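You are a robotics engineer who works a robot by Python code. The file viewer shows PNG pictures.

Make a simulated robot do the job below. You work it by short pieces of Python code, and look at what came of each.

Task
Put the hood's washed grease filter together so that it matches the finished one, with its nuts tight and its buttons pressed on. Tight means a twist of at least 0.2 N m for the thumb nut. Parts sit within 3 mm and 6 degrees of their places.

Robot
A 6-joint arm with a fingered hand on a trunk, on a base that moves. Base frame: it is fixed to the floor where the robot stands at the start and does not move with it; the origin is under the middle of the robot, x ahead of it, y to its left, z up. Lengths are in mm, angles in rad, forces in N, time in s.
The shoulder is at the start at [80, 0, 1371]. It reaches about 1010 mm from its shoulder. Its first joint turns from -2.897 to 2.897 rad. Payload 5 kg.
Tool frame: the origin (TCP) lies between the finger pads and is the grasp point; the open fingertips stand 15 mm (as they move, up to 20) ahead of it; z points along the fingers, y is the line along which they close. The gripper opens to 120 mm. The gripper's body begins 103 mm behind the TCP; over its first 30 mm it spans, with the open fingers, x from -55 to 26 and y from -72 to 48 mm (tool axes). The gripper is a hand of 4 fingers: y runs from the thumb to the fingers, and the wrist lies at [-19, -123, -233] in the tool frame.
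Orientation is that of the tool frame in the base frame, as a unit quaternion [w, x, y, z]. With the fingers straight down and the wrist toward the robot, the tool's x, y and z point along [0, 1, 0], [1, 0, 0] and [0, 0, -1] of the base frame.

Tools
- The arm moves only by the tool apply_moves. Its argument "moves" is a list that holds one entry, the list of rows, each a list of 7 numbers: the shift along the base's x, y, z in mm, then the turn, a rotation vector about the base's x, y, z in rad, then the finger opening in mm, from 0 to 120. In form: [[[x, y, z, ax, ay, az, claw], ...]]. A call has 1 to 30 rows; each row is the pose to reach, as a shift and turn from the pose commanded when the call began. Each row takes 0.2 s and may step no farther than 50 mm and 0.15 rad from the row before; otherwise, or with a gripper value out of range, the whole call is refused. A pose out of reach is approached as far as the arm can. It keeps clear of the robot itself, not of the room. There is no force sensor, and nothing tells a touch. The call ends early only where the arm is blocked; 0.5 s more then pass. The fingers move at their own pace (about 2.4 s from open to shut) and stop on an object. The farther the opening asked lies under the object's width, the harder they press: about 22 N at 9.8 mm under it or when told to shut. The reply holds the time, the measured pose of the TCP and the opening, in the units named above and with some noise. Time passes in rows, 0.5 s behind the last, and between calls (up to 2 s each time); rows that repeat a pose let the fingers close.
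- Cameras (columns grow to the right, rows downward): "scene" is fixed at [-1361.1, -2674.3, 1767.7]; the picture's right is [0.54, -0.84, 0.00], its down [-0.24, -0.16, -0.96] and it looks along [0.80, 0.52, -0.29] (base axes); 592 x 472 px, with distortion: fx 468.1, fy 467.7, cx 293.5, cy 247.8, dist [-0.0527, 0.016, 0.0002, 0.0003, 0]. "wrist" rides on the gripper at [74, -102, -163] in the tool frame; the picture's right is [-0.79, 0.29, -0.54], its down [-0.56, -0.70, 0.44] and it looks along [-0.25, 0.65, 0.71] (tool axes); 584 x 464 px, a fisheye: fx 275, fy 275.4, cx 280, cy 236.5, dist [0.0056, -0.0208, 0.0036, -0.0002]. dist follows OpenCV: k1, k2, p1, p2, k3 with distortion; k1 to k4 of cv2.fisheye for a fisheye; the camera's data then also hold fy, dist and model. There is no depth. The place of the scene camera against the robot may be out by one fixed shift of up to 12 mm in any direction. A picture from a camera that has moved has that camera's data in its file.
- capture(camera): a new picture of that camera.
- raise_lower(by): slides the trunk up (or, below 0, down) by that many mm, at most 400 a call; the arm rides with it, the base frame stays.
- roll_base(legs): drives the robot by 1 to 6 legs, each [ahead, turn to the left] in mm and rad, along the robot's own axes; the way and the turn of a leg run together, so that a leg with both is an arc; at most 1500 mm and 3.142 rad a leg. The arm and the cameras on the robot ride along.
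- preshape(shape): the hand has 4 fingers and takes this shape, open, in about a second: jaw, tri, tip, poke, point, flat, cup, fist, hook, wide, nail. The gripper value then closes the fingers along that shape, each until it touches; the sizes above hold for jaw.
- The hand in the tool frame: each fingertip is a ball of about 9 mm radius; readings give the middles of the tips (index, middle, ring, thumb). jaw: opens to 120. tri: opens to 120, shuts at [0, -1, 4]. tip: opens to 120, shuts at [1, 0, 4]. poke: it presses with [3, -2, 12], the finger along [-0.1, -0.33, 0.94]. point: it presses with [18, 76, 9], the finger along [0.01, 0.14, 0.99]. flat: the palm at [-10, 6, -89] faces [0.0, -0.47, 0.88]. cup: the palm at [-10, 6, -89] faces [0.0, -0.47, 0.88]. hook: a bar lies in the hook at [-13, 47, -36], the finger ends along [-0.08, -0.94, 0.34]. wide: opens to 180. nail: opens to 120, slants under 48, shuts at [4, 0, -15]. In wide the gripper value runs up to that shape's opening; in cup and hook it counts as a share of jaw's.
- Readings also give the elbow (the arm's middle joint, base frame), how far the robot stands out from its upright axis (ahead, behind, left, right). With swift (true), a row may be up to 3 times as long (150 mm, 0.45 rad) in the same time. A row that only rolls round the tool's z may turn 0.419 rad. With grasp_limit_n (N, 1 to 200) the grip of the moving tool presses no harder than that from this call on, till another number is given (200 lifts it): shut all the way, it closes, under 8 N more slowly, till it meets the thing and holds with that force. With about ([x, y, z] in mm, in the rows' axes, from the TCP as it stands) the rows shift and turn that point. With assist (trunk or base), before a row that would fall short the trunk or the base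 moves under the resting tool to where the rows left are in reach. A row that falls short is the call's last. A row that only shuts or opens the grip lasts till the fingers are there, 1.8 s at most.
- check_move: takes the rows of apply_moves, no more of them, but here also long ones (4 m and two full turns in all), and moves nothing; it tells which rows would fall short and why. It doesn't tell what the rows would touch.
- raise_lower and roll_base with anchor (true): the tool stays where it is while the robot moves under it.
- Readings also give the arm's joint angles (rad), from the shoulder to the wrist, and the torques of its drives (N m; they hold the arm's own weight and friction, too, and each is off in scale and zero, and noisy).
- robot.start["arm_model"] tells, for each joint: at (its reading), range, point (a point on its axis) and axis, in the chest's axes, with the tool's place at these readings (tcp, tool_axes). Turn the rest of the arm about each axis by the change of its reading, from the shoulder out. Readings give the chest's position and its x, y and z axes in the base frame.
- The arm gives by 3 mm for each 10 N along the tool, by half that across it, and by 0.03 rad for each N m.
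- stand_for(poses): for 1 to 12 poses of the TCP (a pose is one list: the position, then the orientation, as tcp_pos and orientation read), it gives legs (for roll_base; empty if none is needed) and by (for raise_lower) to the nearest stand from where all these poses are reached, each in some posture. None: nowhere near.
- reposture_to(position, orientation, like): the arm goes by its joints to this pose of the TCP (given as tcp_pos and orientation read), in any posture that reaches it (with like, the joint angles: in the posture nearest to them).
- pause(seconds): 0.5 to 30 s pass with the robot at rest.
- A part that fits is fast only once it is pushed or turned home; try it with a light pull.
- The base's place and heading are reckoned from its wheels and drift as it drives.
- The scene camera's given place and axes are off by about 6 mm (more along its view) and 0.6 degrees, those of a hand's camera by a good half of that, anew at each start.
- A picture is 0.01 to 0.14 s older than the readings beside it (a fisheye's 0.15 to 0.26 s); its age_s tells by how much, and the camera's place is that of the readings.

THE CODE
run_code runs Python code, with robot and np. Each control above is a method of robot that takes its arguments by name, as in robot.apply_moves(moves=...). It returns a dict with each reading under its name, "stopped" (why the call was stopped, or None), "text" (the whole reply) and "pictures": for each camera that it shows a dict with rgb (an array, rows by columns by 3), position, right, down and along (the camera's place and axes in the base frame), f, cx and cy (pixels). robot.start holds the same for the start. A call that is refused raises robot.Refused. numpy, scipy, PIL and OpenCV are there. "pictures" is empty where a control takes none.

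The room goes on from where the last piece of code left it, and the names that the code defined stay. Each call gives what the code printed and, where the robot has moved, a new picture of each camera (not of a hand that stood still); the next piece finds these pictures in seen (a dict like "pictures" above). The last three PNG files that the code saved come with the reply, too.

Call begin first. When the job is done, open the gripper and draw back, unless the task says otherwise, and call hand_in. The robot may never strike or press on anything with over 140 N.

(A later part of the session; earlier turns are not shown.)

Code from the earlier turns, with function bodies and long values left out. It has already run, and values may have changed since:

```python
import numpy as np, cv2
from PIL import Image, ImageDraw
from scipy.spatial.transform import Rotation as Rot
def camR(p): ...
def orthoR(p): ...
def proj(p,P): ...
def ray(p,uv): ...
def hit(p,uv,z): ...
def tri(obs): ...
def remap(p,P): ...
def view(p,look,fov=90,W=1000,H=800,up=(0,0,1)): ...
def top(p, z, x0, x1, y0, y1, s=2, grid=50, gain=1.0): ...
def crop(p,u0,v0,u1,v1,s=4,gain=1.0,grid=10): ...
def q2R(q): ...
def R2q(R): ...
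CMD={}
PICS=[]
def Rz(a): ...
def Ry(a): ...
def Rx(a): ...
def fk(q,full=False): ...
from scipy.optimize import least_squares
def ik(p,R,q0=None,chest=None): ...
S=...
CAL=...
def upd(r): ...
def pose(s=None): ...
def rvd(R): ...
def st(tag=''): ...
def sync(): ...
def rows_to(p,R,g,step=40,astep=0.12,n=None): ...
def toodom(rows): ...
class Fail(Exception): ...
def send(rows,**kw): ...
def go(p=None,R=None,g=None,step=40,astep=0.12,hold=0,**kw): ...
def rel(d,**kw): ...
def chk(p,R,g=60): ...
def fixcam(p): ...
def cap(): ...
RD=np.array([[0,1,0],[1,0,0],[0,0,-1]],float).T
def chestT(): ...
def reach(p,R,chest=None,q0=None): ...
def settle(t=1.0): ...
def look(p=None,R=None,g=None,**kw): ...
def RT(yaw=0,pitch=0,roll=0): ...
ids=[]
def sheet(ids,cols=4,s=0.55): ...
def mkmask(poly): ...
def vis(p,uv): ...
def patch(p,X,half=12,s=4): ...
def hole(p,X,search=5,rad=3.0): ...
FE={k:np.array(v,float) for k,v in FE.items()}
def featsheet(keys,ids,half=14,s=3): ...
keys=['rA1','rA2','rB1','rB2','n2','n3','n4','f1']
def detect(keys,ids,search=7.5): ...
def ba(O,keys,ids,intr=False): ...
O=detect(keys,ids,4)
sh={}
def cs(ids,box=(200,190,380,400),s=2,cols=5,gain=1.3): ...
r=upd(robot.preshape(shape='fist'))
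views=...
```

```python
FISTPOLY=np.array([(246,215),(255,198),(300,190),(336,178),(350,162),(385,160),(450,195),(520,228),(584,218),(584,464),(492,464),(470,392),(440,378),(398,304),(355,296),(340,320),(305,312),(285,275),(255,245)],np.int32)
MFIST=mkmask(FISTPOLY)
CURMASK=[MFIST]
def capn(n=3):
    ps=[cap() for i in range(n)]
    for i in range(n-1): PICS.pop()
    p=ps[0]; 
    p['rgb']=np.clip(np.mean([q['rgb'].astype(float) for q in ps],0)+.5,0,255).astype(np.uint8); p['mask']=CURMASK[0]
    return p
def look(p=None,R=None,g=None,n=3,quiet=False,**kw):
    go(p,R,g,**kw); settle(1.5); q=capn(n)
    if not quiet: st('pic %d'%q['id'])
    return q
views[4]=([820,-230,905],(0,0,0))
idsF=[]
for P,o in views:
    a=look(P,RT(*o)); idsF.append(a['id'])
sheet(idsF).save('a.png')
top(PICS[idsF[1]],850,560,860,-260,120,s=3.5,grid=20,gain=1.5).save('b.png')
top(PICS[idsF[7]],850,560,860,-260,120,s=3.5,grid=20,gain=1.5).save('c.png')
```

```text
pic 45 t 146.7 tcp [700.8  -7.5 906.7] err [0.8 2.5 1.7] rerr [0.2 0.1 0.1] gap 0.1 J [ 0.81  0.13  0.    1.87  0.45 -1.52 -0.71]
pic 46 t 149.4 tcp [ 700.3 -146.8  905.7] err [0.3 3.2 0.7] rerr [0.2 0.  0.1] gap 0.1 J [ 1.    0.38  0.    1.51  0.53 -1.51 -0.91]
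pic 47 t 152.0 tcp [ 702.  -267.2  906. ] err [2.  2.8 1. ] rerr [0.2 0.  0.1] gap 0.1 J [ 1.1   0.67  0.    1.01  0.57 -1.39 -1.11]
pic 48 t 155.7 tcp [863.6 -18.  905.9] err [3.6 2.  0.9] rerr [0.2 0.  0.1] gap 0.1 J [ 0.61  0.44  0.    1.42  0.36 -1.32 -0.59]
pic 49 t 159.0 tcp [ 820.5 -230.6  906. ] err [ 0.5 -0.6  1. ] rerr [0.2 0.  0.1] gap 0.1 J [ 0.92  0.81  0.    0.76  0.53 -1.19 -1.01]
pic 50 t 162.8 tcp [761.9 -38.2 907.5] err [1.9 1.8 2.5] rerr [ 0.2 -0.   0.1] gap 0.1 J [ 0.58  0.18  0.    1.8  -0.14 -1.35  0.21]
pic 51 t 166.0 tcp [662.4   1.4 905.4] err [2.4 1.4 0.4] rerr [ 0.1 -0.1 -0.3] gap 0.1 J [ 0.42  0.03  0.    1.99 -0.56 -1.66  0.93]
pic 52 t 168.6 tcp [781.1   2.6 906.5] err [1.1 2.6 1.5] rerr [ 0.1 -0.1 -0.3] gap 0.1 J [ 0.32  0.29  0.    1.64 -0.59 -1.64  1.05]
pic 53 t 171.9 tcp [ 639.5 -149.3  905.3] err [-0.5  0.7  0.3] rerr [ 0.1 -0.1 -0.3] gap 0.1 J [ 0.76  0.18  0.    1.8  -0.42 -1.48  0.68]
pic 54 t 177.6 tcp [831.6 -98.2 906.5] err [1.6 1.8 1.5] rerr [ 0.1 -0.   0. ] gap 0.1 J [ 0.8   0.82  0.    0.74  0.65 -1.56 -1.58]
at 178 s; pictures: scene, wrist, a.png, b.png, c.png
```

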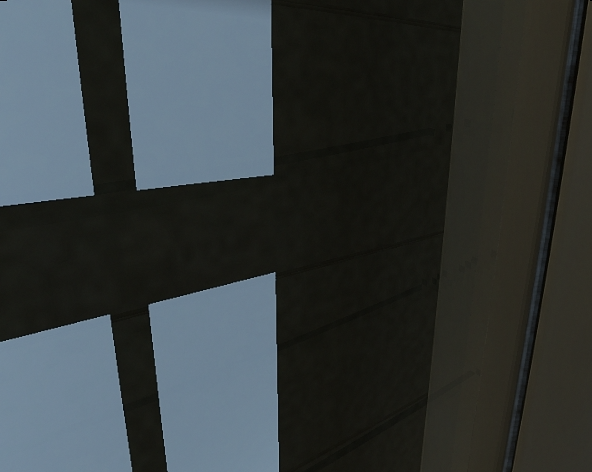

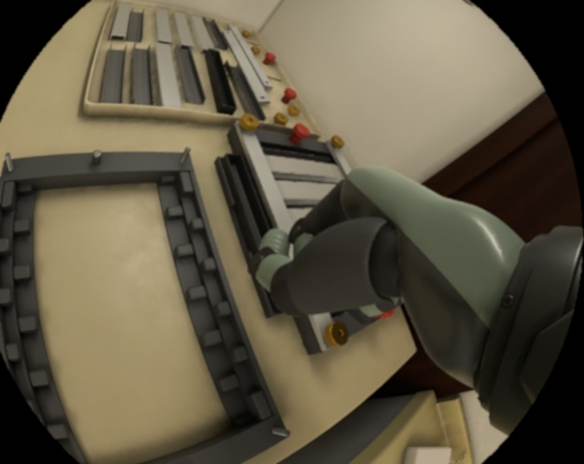

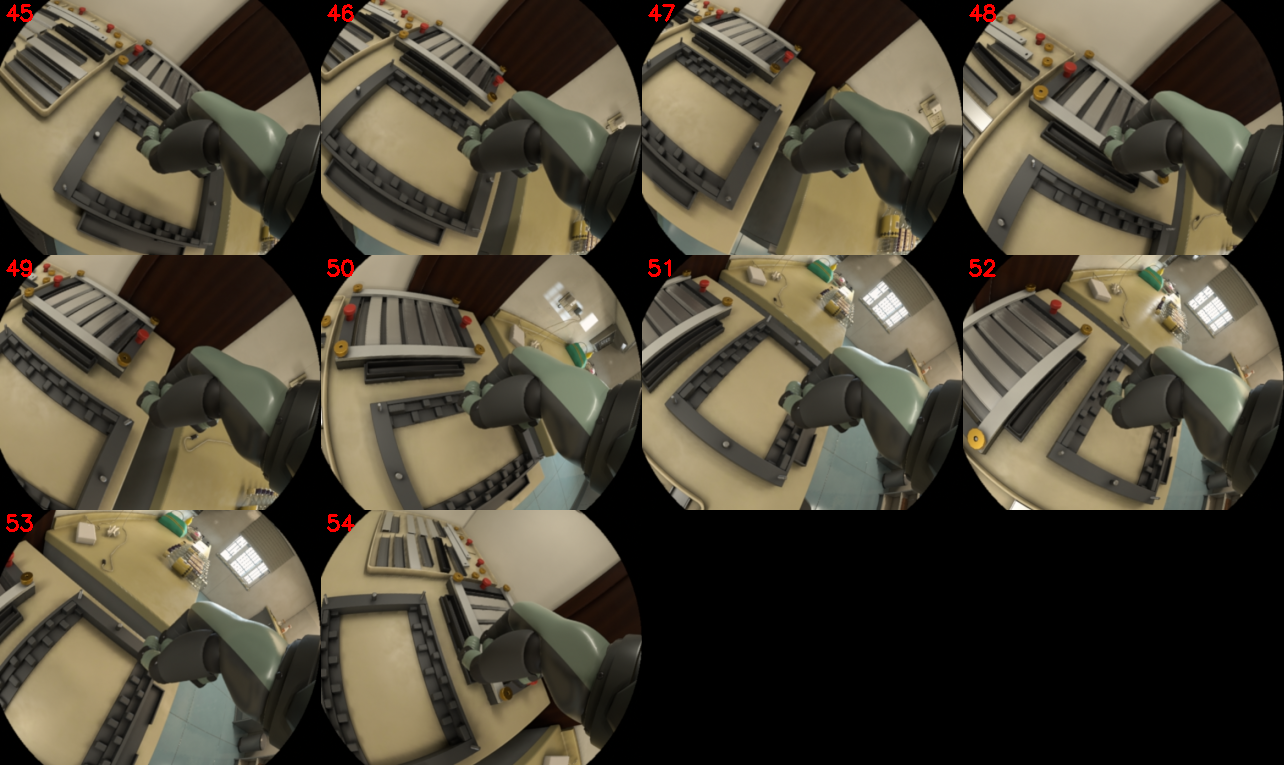

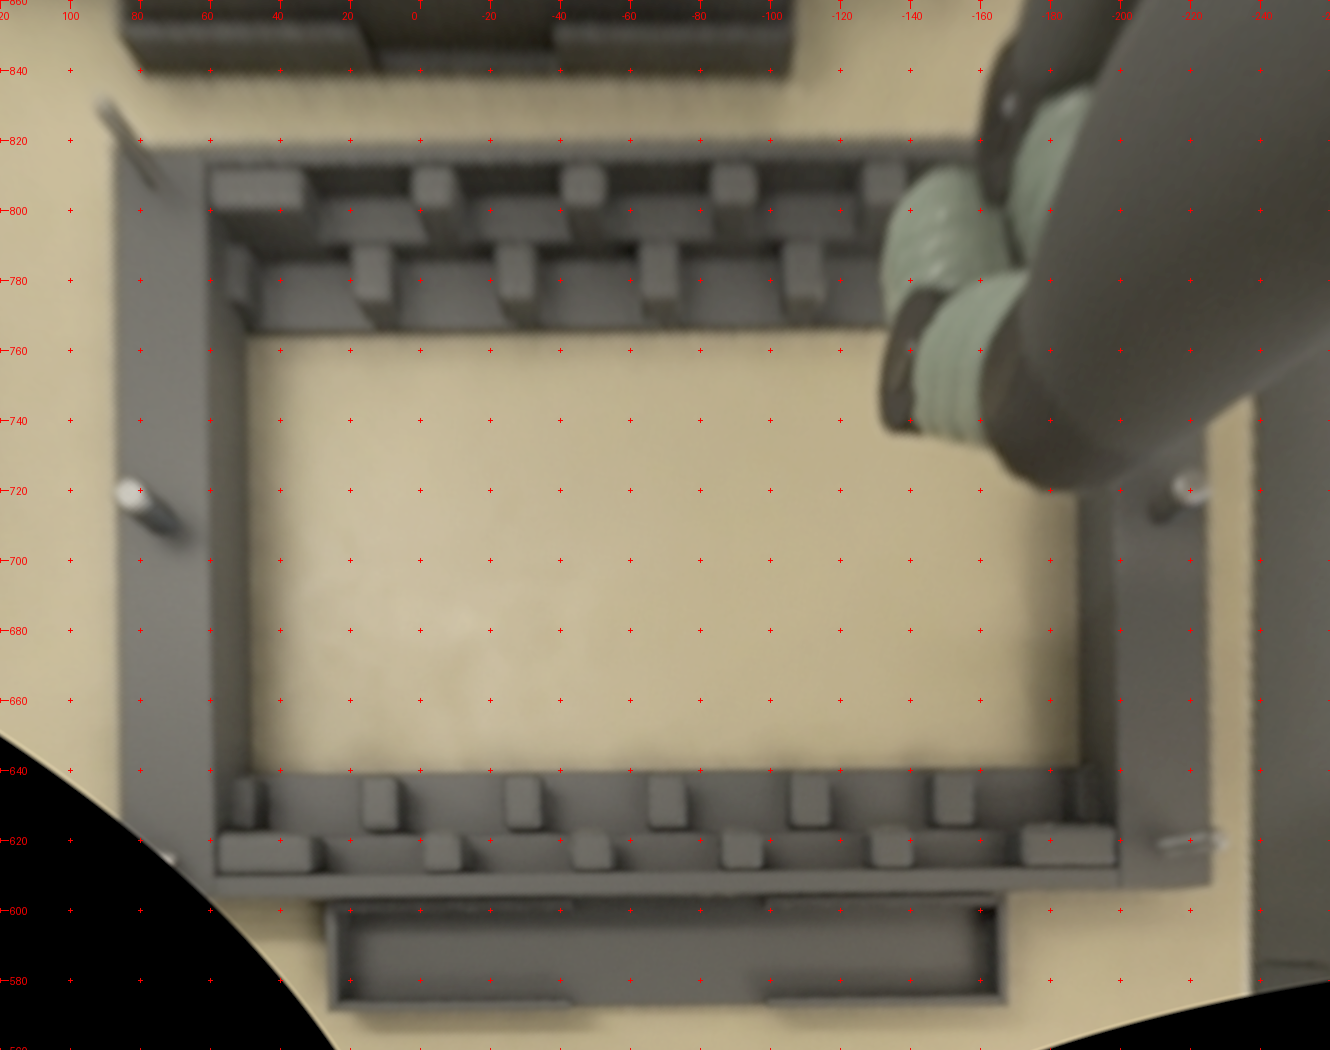

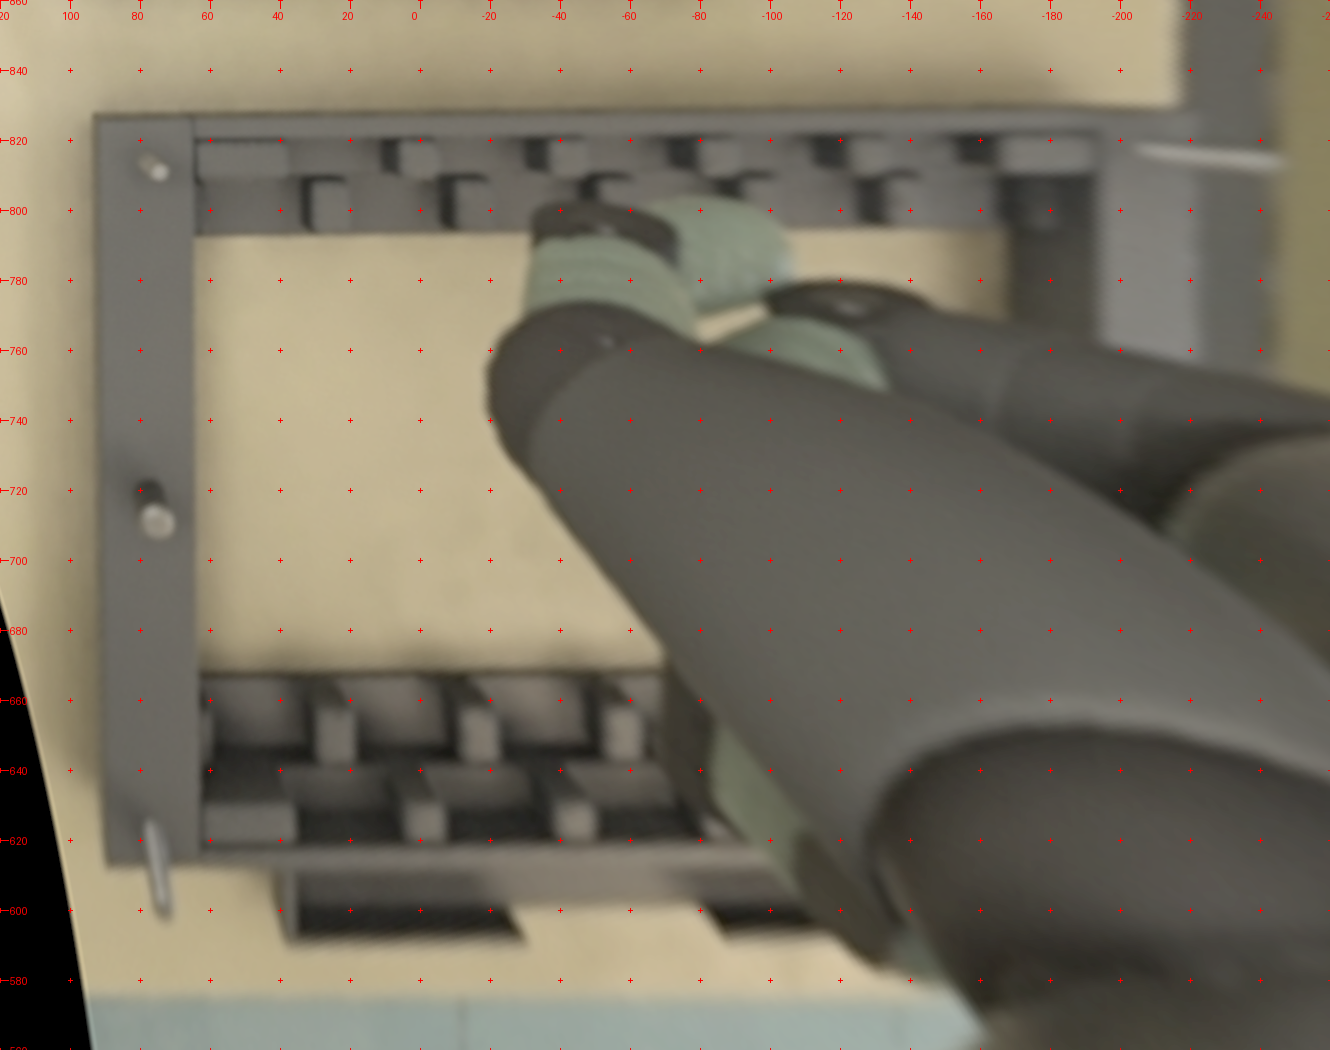

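```python
print(S['fingertips'],S['shape'])
open('/workdir/h5.py','w').write('''
from scipy.ndimage import map_coordinates, gaussian_filter
def box(x0,x1,y0,y1,z0,z1,R=None,t=None,use=True):
    R=np.eye(3) if R is None else R; t=np.zeros(3) if t is None else np.asarray(t,float)
    lo=np.array([min(x0,x1),min(y0,y1),min(z0,z1)],float); hi=np.array([max(x0,x1),max(y0,y1),max(z0,z1)],float)
    return (R@(lo+hi)/2+t,(hi-lo)/2,R,use)
def cast(o,D,B):
    best=np.full(len(D),1e9); nrm=np.zeros((len(D),3)); bid=np.full(len(D),-1); ar=np.arange(len(D))
    for j,(c,h,R,u) in enumerate(B):
        ol=R.T@(o-c); dl=D@R; dl=np.where(np.abs(dl)<1e-9,1e-9,dl)
        t1=(-h-ol)/dl; t2=(h-ol)/dl; tn=np.minimum(t1,t2); tf=np.maximum(t1,t2).min(1)
        ax=tn.argmax(1); t=tn[ar,ax]; ok=(t<tf)&(t>0)&(t<best)
        best[ok]=t[ok]; bid[ok]=j; nrm[ok]=(-R.T[ax]*np.sign(dl[ar,ax])[:,None])[ok]
    off=(nrm*(o+D*best[:,None])).sum(1)
    return best,nrm,off,bid
def edge_samples(B,ds=3.0,margin=2.0,vertical=False):
    J=[];L=[];A=[]
    for j,(c,h,R,u) in enumerate(B):
        if not u: continue
        for a in ((0,1,2) if vertical else (0,1)):
            if h[a]<margin+0.5: continue
            n=max(1,int(2*(h[a]-margin)/ds)+1); ss=np.linspace(-1,1,n)*(h[a]-margin)/h[a] if n>1 else np.zeros(1)
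            b,c2=[k for k in range(3) if k!=a]
            for s1 in(-1,1):
                for s2 in(-1,1):
                    l=np.zeros((len(ss),3)); l[:,a]=ss; l[:,b]=s1; l[:,c2]=s2
                    if u=='top' and l[0,2]<0: continue
                    L.append(l); J+= [j]*len(ss); A+=[a]*len(ss)
    return np.array(J),np.vstack(L),np.array(A)
def sample_pts(B,J,L):
    C=np.array([b[0] for b in B]);H=np.array([b[1] for b in B]);R=np.array([b[2] for b in B])
    return C[J]+np.einsum('nij,nj->ni',R[J],L*H[J])
def gray(p):
    if 'gray' not in p: p['gray']=gaussian_filter(p['rgb'].astype(float).mean(-1),0.5)
    return p['gray']
def measure(p,B,E,search=2.5,clear=2.5,mingrad=2.0):
    J,L,A=E; P=sample_pts(B,J,L); o=np.asarray(p['position'],float)
    Tn=np.array([b[2] for b in B])[J,:,A]
    uv=proj(p,P); t=proj(p,P+Tn*0.5)-uv; tl=np.linalg.norm(t,axis=1); t/=tl[:,None]+1e-9; n=np.stack([-t[:,1],t[:,0]],1)
    idx=np.where(vis(p,uv)&vis(p,uv+4*n)&vis(p,uv-4*n)&(tl>0.12))[0]
    if len(idx)==0: return idx,np.zeros((0,2)),np.zeros((0,2)),np.zeros(0)
    d=P[idx]-o; dist=np.linalg.norm(d,axis=1); tt=cast(o,d/dist[:,None],B)[0]; idx=idx[tt>dist-0.3]
    f={s:cast(o,ray(p,uv[idx]+s*n[idx]),B) for s in(-clear,-0.15,0.15,clear)}
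    def same(a,b): return (np.abs(f[a][1]-f[b][1]).sum(1)<0.05)&((np.abs(f[a][2]-f[b][2])<0.4)|((f[a][3]<0)&(f[b][3]<0)))
    ok=~same(-0.15,0.15)&same(-clear,-0.15)&same(0.15,clear); idx=idx[ok]
    if len(idx)==0: return idx,np.zeros((0,2)),np.zeros((0,2)),np.zeros(0)
    s=np.arange(-search-0.5,search+0.51,0.25); g=gray(p); prof=0
    for w in(-1,0,1):
        q=uv[idx,None,:]+s[None,:,None]*n[idx,None,:]+w*t[idx,None,:]
        prof=prof+map_coordinates(g,[q[...,1],q[...,0]],order=3 if False else 1,mode='nearest')/3
    prof=gaussian_filter(prof,(0,2),mode='nearest')
    gr=np.abs(prof[:,4:]-prof[:,:-4]); ss=s[2:-2]; k=gr.argmax(1); ar=np.arange(len(k))
    good=(k>0)&(k<gr.shape[1]-1)&(gr[ar,k]>mingrad); k=np.clip(k,1,gr.shape[1]-2)
    a,b,c=gr[ar,k-1],gr[ar,k],gr[ar,k+1]; off=ss[k]+0.125*(a-c)/(a-2*b+c-1e-9)
    idx=idx[good]
    return idx,uv[idx]+off[good,None]*n[idx],n[idx],b[good]
def perturbed(p,x):
    # x: tool shift (mm), turn about the TCP (deg), bench axes; relative to p's unrefined pose
    q={k:p[k] for k in('f','fy','cx','cy','dist')}; pos,M,tcp=p['base0']
    dR=Rot.from_rotvec(np.radians(x[3:6])).as_matrix()
    q['position']=tcp+x[:3]+dR@(pos-tcp); q['right'],q['down'],q['along']=M@dR.T
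    return q
def prep(p):
    fixcam(p); s=p['S']; T=p['T']
    p['base0']=(p['position'].copy(),orthoR(p),T['R']@np.array(s['tcp_pos'])+T['t'])
    p.setdefault('dx',np.zeros(6)); p.update(perturbed(p,p['dx']))
def truepose(p):
    s=p['S'];T=p['T']
    return p['base0'][2]+p['dx'][:3],Rot.from_rotvec(np.radians(p['dx'][3:])).as_matrix()@T['R']@q2R(s['orientation'])
def fit(model,par,free,pics,searches=(4,2.5,2,2),poses=False,prior=None,ds=3.0,clear=2.5,mingrad=2.0,sp=0.7,sr=0.12,verbose=True,wscale=0.25,extra=None):
    par=dict(par); par0=dict(par)
    for p in pics:
        if 'base0' not in p: prep(p)
    nf=len(free)
    for it,sr_ in enumerate(searches):
        B=model(par); E=edge_samples(B,ds); Ms=[measure(p,B,E,sr_,clear,mingrad) for p in pics]
        Ws=[np.clip(m[3]/10,0.3,1.0)*wscale/0.3 for m in Ms]
        for inner in range(4):
            def pts(x): return sample_pts(model({**par,**dict(zip(free,x))}),E[0],E[1])
            x0=np.array([par[k] for k in free],float); P0=pts(x0)
            dP=[(pts(x0+np.eye(nf)[k]*0.01)-P0)/0.01 for k in range(nf)]
            N=nf+(6*len(pics) if poses else 0); H=np.zeros((N,N)); b=np.zeros(N); RR=[]
            for ii,(p,(idx,uv,n,g),w) in enumerate(zip(pics,Ms,Ws)):
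                if len(idx)==0: RR.append(np.zeros(0)); continue
                P=P0[idx]; u0=proj(p,P); r=((u0-uv)*n).sum(1); RR.append(r)
                G=np.stack([((proj(p,P+np.eye(3)[k]*0.01)-u0)*n).sum(1)/0.01 for k in range(3)],1)
                Jm=np.zeros((len(idx),N))
                for k in range(nf): Jm[:,k]=(G*dP[k][idx]).sum(1)
                if poses:
                    for k in range(6): Jm[:,nf+6*ii+k]=((proj(perturbed(p,p['dx']+np.eye(6)[k]*0.001),P)-u0)*n).sum(1)/0.001
                c=max(0.4,sr_/5); ww=w**2/(1+(r/c)**2)
                H+=Jm.T@(Jm*ww[:,None]); b+=Jm.T@(r*ww)
            for k,name in enumerate(free):
                sg=(prior or {}).get(name,10.0); H[k,k]+=1/sg**2; b[k]+=(x0[k]-par0[name])/sg**2
            if poses:
                for ii,p in enumerate(pics):
                    for k in range(6):
                        sg=sp if k<3 else sr; j=nf+6*ii+k; H[j,j]+=1/sg**2; b[j]+=p['dx'][k]/sg**2
            d=-np.linalg.solve(H,b)
            for k,name in enumerate(free): par[name]=x0[k]+d[k]
            if poses:
                for ii,p in enumerate(pics): p['dx']=p['dx']+d[nf+6*ii:nf+6*ii+6]; p.update(perturbed(p,p['dx']))
    sd=np.sqrt(np.diag(np.linalg.inv(H)))
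    if verbose:
        r=np.concatenate(RR); print('n',[len(x) for x in RR],'mad %.2f'%(1.48*np.median(np.abs(r))),' '.join('%s=%.1f(%.1f)'%(k,par[k],s) for k,s in zip(free,sd)))
    fit.last=(B,E,Ms,RR); fit.sd=dict(zip(free,sd))
    return par
def overlay(p,B,z,x0,x1,y0,y1,s=3,gain=1.4,grid=20,ds=2.0):
    im=top(p,z,x0,x1,y0,y1,s,grid,gain); dr=ImageDraw.Draw(im)
    E=edge_samples([(c,h,R,u and True) for c,h,R,u in B],ds,0.3,True); P=sample_pts(B,E[0],E[1]); o=np.asarray(p['position'],float)
    d=P-o; dist=np.linalg.norm(d,axis=1); tt=cast(o,d/dist[:,None],B)[0]; d=d[tt>dist-0.2]
    Q=o+d*((z-o[2])/d[:,2])[:,None]
    for q in Q: dr.point(((y1-q[1])*s,(x1-q[0])*s),fill=(0,255,255))
    return im
def frame_model(a):
    R=Rz(a['yaw'])@Rx(a.get('rx',0))@Ry(a.get('ry',0)); t=np.array([a['x'],a['y'],a['z']]); B=[]
    def bx(*v,**k): B.append(box(*v,R=R,t=t,**k))
    p=a['p']; w=a['wt']/2
    for s in(-1,1):
        bx(-a['Lo'],a['Lo'],s*a['Wi'],s*a['Wo'],0,a['ht'])
        bx(s*a['Li'],s*a['Lo'],-a['Wi'],a['Wi'],0,a['he'])
        bx(s*a['Xu'],s*a['Li'],-a['Wi'],a['Wi'],0,a['hu'])
        bx(s*a['Xl'],s*a['Xu'],-a['Wi'],a['Wi'],0,a['hl'])
        for k in range(4): bx(s*a['Xut'],s*a['Li'],(k-1.5)*p-w,(k-1.5)*p+w,a['hu'],a['hut'])
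        for k in range(5): bx(s*a['Xlt'],s*a['Xlo'],(k-2)*p-w,(k-2)*p+w,a['hl'],a['hlt'])
        for s2 in(-1,1):
            bx(s*a['Xut'],s*a['Li'],s2*(2.5*p-w),s2*a['Wi'],a['hu'],a['hut'])
            bx(s*a['Xlt'],s*a['Xlo'],s2*(3*p-w),s2*a['Wi'],a['hl'],a['hlt'])
    g0,g1,gw,gh,gt,gg=-a['g0'],-a['g1'],a['gw'],a['gh'],a['gt'],a['gg']
    bx(-a['Lo'],g1,-gw,gw,0,a['gf'])
    for s in(-1,1):
        bx(g0,g1,s*gw,s*(gw-gt),0,gh); bx(g1,g1+gt,s*gg,s*gw,0,gh); bx(g0,g0-gt,s*gg,s*gw,0,gh)
    return B
''')
exec(open('/workdir/h5.py').read())
PINCHPOLY=np.array([(244,262),(255,226),(285,225),(310,200),(336,178),(350,162),(385,160),(450,195),(520,228),(584,218),(584,464),(492,464),(470,392),(440,378),(398,312),(350,318),(290,322),(255,298)],np.int32)
for i in idsF: PICS[i]['mask']=mkmask(PINCHPOLY)
FR=dict(x=715.2,y=-69.5,z=824,yaw=0.4,Lo=109.5,Li=104,Wi=132.5,Wo=159.5,ht=21,he=21,Xu=91,hu=10,Xl=71,hl=3,Xut=92,hut=20,Xlt=72.5,Xlo=90,hlt=9,p=44,wt=11.3,g0=112,g1=143,gw=104,gh=9,gt=2,gg=32,gf=2)
overlay(PICS[46],frame_model(FR),840,560,860,-260,120,s=3.5).save('a.png')
overlay(PICS[52],frame_model(FR),840,560,860,-260,120,s=3.5).save('b.png')
```

```text
[[6.5, -6.9, -67.9], [-12.3, -8.4, -67.3], [-33.3, -10.9, -74.0], [25.4, 19.8, -22.4]] fist
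at 178 s; pictures: a.png, b.png
```

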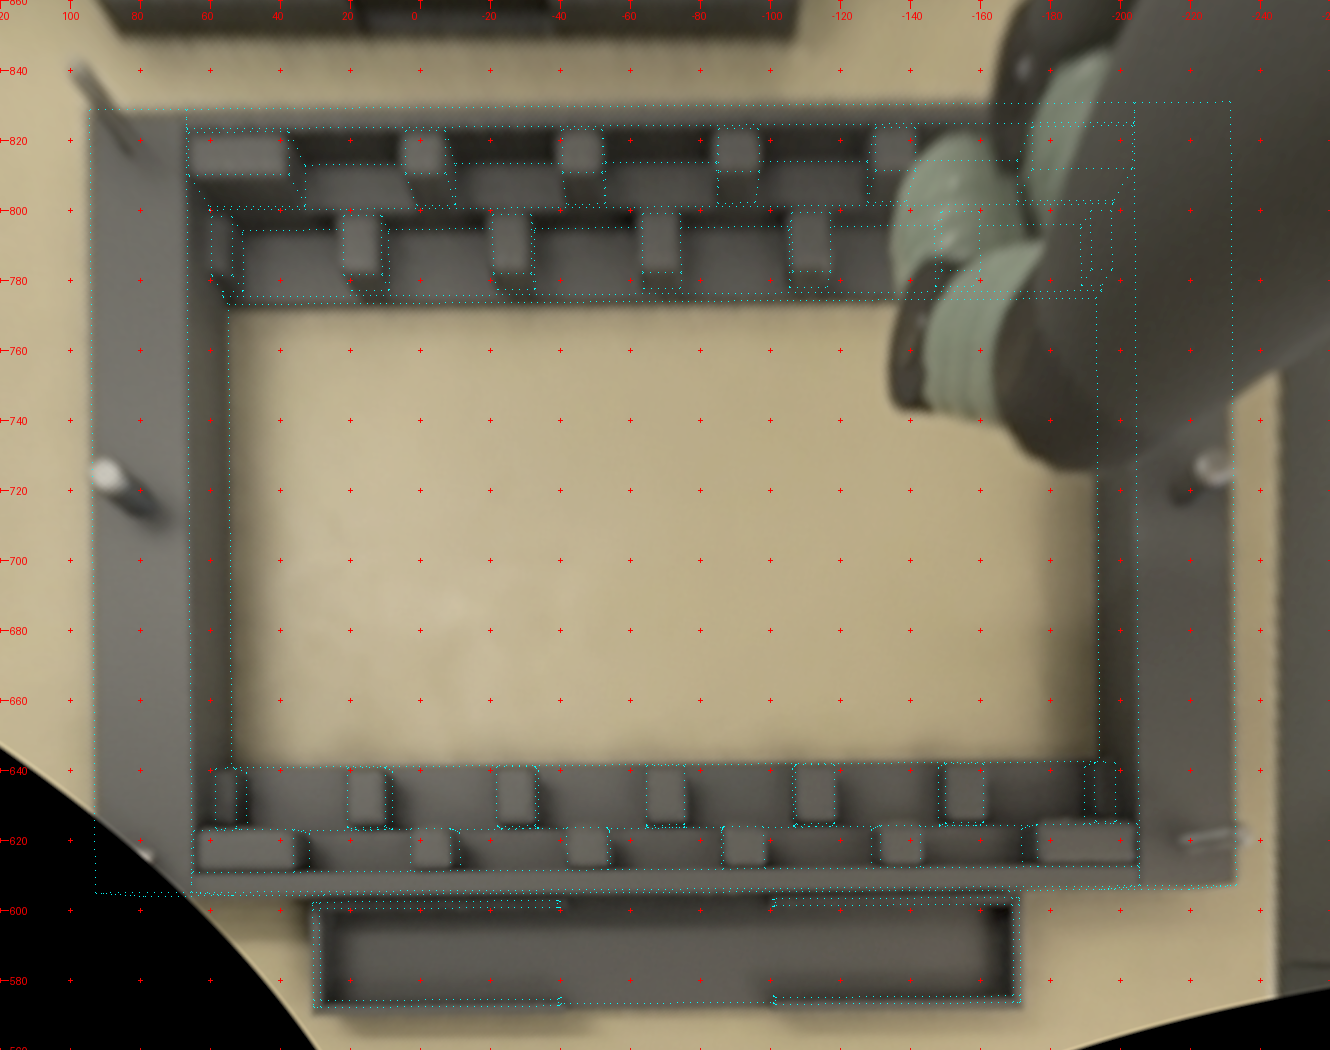

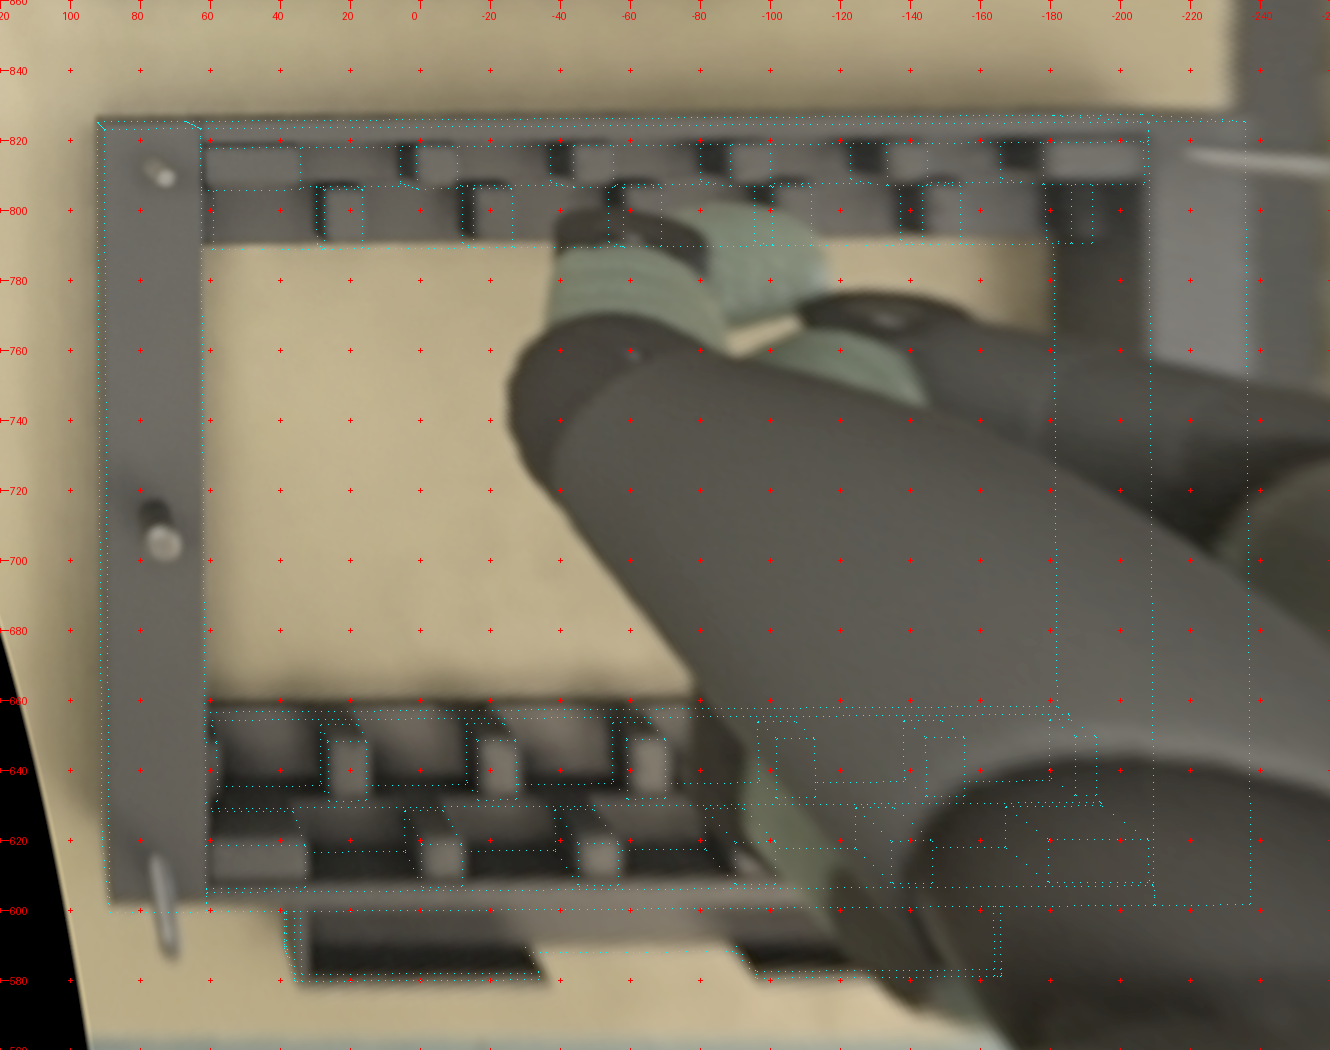

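```python
PF=[PICS[i] for i in idsF]
FR=fit(frame_model,FR,['x','y','z','yaw'],PF,searches=(4,3),poses=True,mingrad=1.5)
free=[k for k in FR]
FR=fit(frame_model,FR,free,PF,searches=(3,2.5,2,1.5),poses=True,mingrad=1.2,clear=2.0)
for p in PF:
    tp,tR=truepose(p); print(p['id'],p['dx'].round(2),'true-cmd',(tp-p['cmd'][0]).round(1),rvd(tR@p['cmd'][1].T).round(2))
overlay(PICS[46],frame_model(FR),840,560,860,-260,120,s=3.5).save('a.png')
overlay(PICS[50],frame_model(FR),840,560,860,-260,120,s=3.5).save('b.png')
```

```text
n [672, 882, 778, 394, 547, 559, 659, 613, 627, 713] mad 0.59 x=716.3(0.2) y=-69.5(0.2) z=823.9(0.2) yaw=0.6(0.0)
n [704, 980, 794, 441, 625, 728, 981, 695, 810, 878] mad 0.26 x=716.2(0.2) y=-69.4(0.2) z=822.3(0.5) yaw=0.5(0.0) Lo=110.1(0.2) Li=104.1(0.2) Wi=132.3(0.2) Wo=160.0(0.3) ht=22.0(0.2) he=22.1(0.3) Xu=91.3(0.2) hu=10.1(0.3) Xl=69.9(0.2) hl=1.8(0.3) Xut=91.8(0.2) hut=21.6(0.3) Xlt=72.9(0.2) Xlo=88.4(0.2) hlt=11.6(0.3) p=44.0(0.1) wt=11.5(0.1) g0=111.9(0.7) g1=142.4(0.3) gw=103.6(0.3) gh=13.2(0.4) gt=2.5(0.3) gg=31.9(10.0) gf=5.8(0.6)
45 [ 0.4   0.64  0.11  0.01 -0.05  0.06] true-cmd [1.2 3.1 1.8] [0.23 0.08 0.16]
46 [ 0.8  -0.27 -0.28 -0.03  0.08 -0.07] true-cmd [1.1 3.  0.4] [0.13 0.11 0.03]
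47 [-0.82  0.15 -0.25 -0.02  0.12  0.07] true-cmd [1.2 2.9 0.7] [0.14 0.15 0.16]
48 [ 0.46 -0.48  0.1  -0.03 -0.02  0.09] true-cmd [4.1 1.5 1. ] [0.13 0.01 0.19]
49 [ 0.01 -0.3   0.41 -0.02 -0.01  0.05] true-cmd [ 0.5 -0.9  1.4] [0.14 0.01 0.15]
50 [-0.02 -0.06  0.93 -0.02  0.03 -0.05] true-cmd [1.8 1.8 3.4] [ 0.14 -0.01  0.07]
51 [-0.47  0.73  0.19  0.03 -0.03  0.03] true-cmd [1.9 2.1 0.6] [ 0.17 -0.12 -0.3 ]
52 [-1.   -0.09 -0.49  0.07  0.05 -0.03] true-cmd [0.1 2.5 1. ] [ 0.2  -0.03 -0.36]
53 [-0.04  0.12 -0.94 -0.   -0.01  0.01] true-cmd [-0.5  0.8 -0.6] [ 0.13 -0.1  -0.32]
54 [ 0.68 -0.43  0.23 -0.1   0.03 -0.05] true-cmd [2.3 1.4 1.7] [0.01 0.01 0.  ]
at 178 s; pictures: a.png, b.png
```

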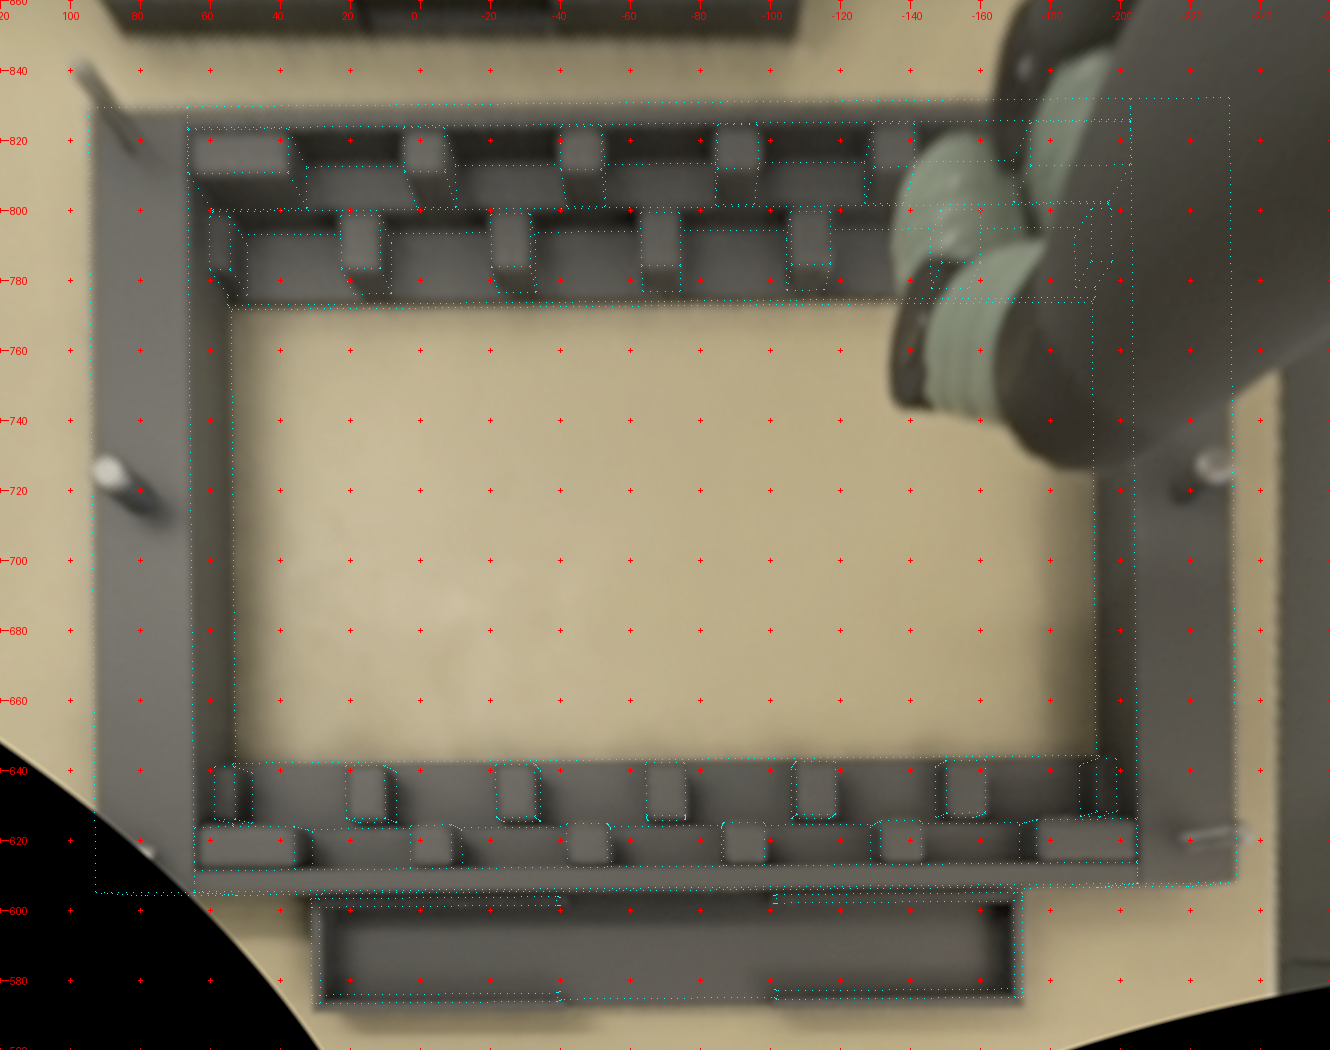

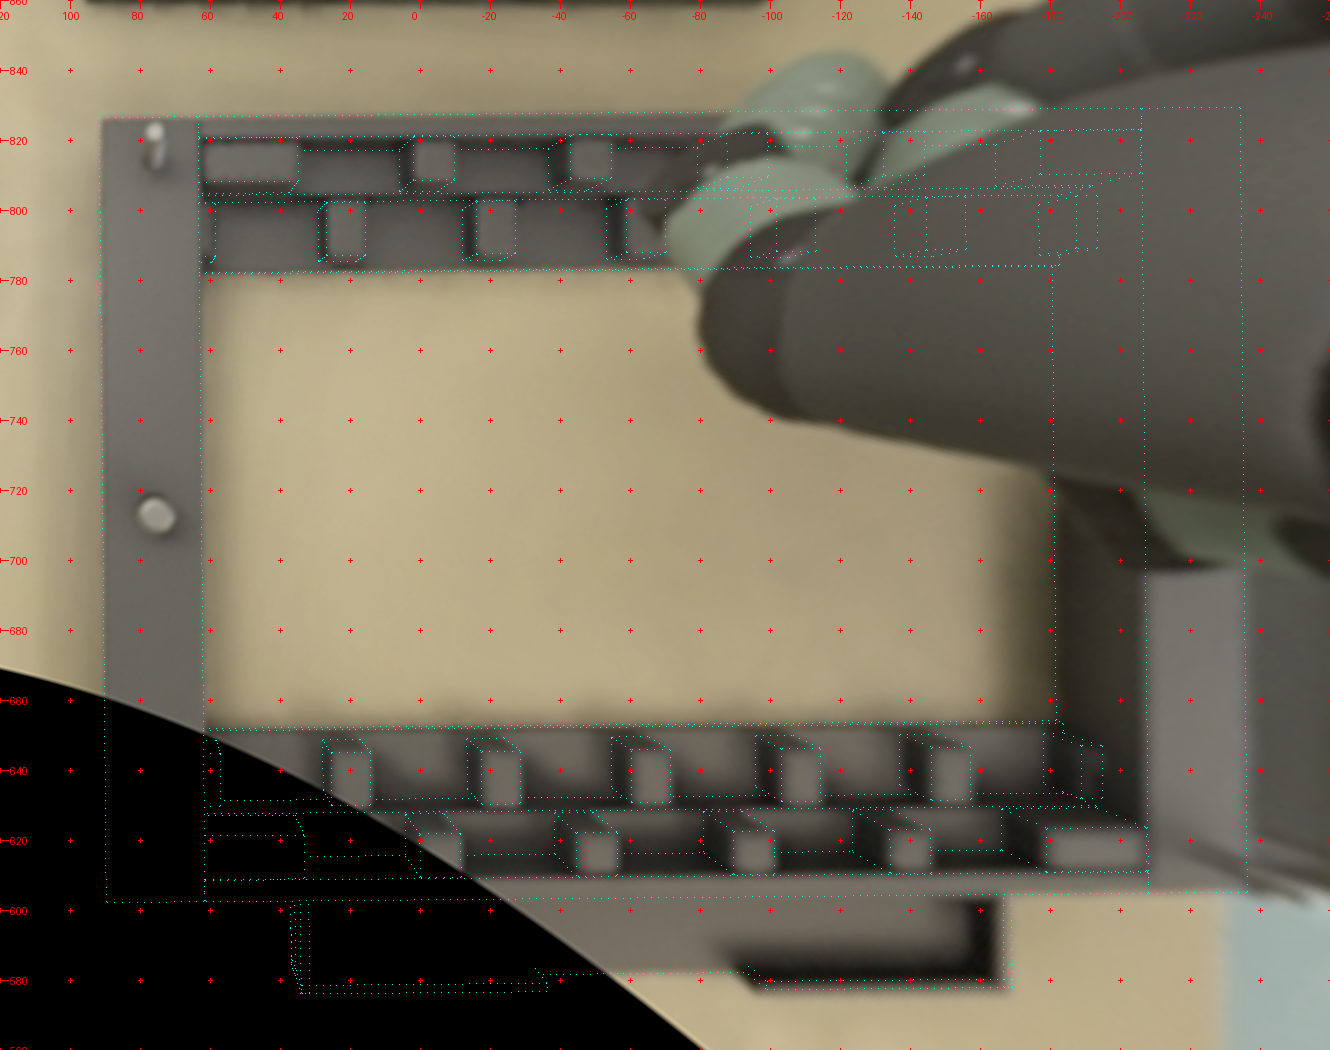

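```python
CURMASK[0]=mkmask(PINCHPOLY)
go([800,0,930],RT(0))
views=[([800,190,890],(0,0,0)),([800,400,890],(0,0,0)),([920,420,890],(0,0,0)),([920,190,900],(0,0,0)),([1030,330,900],(0,0,0)),([930,380,890],(-60,0,0)),([760,380,890],(-60,0,0)),([900,400,890],(60,0,0)),([900,220,900],(60,0,0))]
for P,o in views: print(P,o,reach(P,RT(*o)))
idsT=[]
for P,o in views:
    a=look(P,RT(*o)); idsT.append(a['id'])
sheet(idsT,cols=3,s=0.7).save('a.png')
top(PICS[idsT[0]],835,690,1000,160,480,s=3.5,grid=20,gain=1.2).save('b.png')
top(PICS[idsT[1]],835,690,1000,340,660,s=3.5,grid=20,gain=1.2).save('c.png')
```

```text
[800, 190, 890] (0, 0, 0) {'q': array([ 0.26,  0.08,  0.  ,  1.88,  0.15, -1.33, -0.23]), 'err': 0.0, 'margin': 0.68, 'elbow': array([ 358.,  250., 1030.]), 'wrist': array([ 677.,  171., 1123.])}
[800, 400, 890] (0, 0, 0) {'q': array([-0.27,  0.09,  0.  ,  1.87, -0.17, -1.33,  0.27]), 'err': 0.0, 'margin': 0.67, 'elbow': array([ 361.,  288., 1031.]), 'wrist': array([ 677.,  381., 1123.])}
[920, 420, 890] (0, 0, 0) {'q': array([-0.24,  0.38,  0.  ,  1.46, -0.16, -1.22,  0.26]), 'err': 0.0, 'margin': 0.79, 'elbow': array([ 470.,  315., 1069.]), 'wrist': array([ 797.,  401., 1123.])}
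[920, 190, 900] (0, 0, 0) {'q': array([ 0.2 ,  0.37,  0.  ,  1.51,  0.12, -1.25, -0.19]), 'err': 0.0, 'margin': 0.76, 'elbow': array([ 467.,  233., 1066.]), 'wrist': array([ 797.,  171., 1133.])}
[1030, 330, 900] (0, 0, 0) {'q': array([-0.05,  0.65,  0.  ,  1.03, -0.05, -1.04,  0.08]), 'err': 0.0, 'margin': 0.97, 'elbow': array([ 566.,  287., 1133.]), 'wrist': array([ 907.,  311., 1133.])}
[930, 380, 890] (-60, 0, 0) {'q': array([-0.34,  0.59,  0.  ,  1.11, -0.64, -1.58,  1.36]), 'err': 0.0, 'margin': 0.43, 'elbow': array([ 531.,  357., 1116.]), 'wrist': array([ 852.,  477., 1123.])}
[760, 380, 890] (-60, 0, 0) {'q': array([-0.47,  0.19,  0.  ,  1.74, -0.67, -1.84,  1.32]), 'err': 0.0, 'margin': 0.17, 'elbow': array([ 389.,  321., 1040.]), 'wrist': array([ 682.,  477., 1123.])}
[900, 400, 890] (60, 0, 0) {'q': array([-0.01,  0.49,  0.  ,  1.28,  0.54, -1.42, -1.  ]), 'err': 0.0, 'margin': 0.58, 'elbow': array([ 515.,  274., 1092.]), 'wrist': array([ 855.,  284., 1123.])}
[900, 220, 900] (60, 0, 0) {'q': array([ 0.3 ,  0.56,  0.  ,  1.2 ,  0.62, -1.58, -1.27]), 'err': 0.0, 'margin': 0.43, 'elbow': array([ 528.,  198., 1108.]), 'wrist': array([ 855.,  104., 1133.])}
pic 55 t 182.3 tcp [801.8 190.8 891.9] err [1.8 0.8 1.9] rerr [0.2 0.  0.1] gap 0.1 J [ 0.26  0.09  0.    1.88  0.15 -1.34 -0.23]
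pic 56 t 185.5 tcp [800.5 398.8 890.8] err [ 0.5 -1.2  0.8] rerr [-0.1  0.1  0.1] gap 0.1 J [-0.26  0.09  0.    1.87 -0.17 -1.34  0.26]
pic 57 t 188.3 tcp [919.2 420.9 892.4] err [-0.8  0.9  2.4] rerr [0.1 0.1 0. ] gap 0.1 J [-0.24  0.38  0.    1.47 -0.16 -1.23  0.26]
pic 58 t 191.5 tcp [920.3 191.5 900.8] err [0.3 1.5 0.8] rerr [0.1 0.2 0. ] gap 0.1 J [ 0.2   0.37  0.    1.52  0.12 -1.25 -0.19]
pic 59 t 194.5 tcp [1029.1  331.4  900.2] err [-0.9  1.4  0.2] rerr [0.1 0.1 0. ] gap 0.1 J [-0.06  0.66  0.    1.03 -0.05 -1.04  0.08]
pic 60 t 198.1 tcp [932.1 380.4 890.8] err [2.1 0.4 0.8] rerr [ 0.  -0.1  0.1] gap 0.1 J [-0.34  0.59  0.    1.11 -0.63 -1.57  1.35]
pic 61 t 201.1 tcp [762.1 381.4 890.3] err [2.1 1.4 0.3] rerr [ 0.1 -0.2  0.1] gap 0.1 J [-0.47  0.19  0.    1.74 -0.67 -1.83  1.32]
pic 62 t 206.6 tcp [901.  400.2 890.6] err [1.  0.2 0.6] rerr [-0.2  0.1 -0. ] gap 0.1 J [-0.02  0.5   0.    1.28  0.54 -1.43 -1.  ]
pic 63 t 209.6 tcp [901.2 222.8 902. ] err [1.2 2.8 2. ] rerr [-0.3  0.1 -0. ] gap 0.1 J [ 0.29  0.56  0.    1.2   0.62 -1.58 -1.26]
at 210 s; pictures: scene, wrist, a.png, b.png, c.png
```

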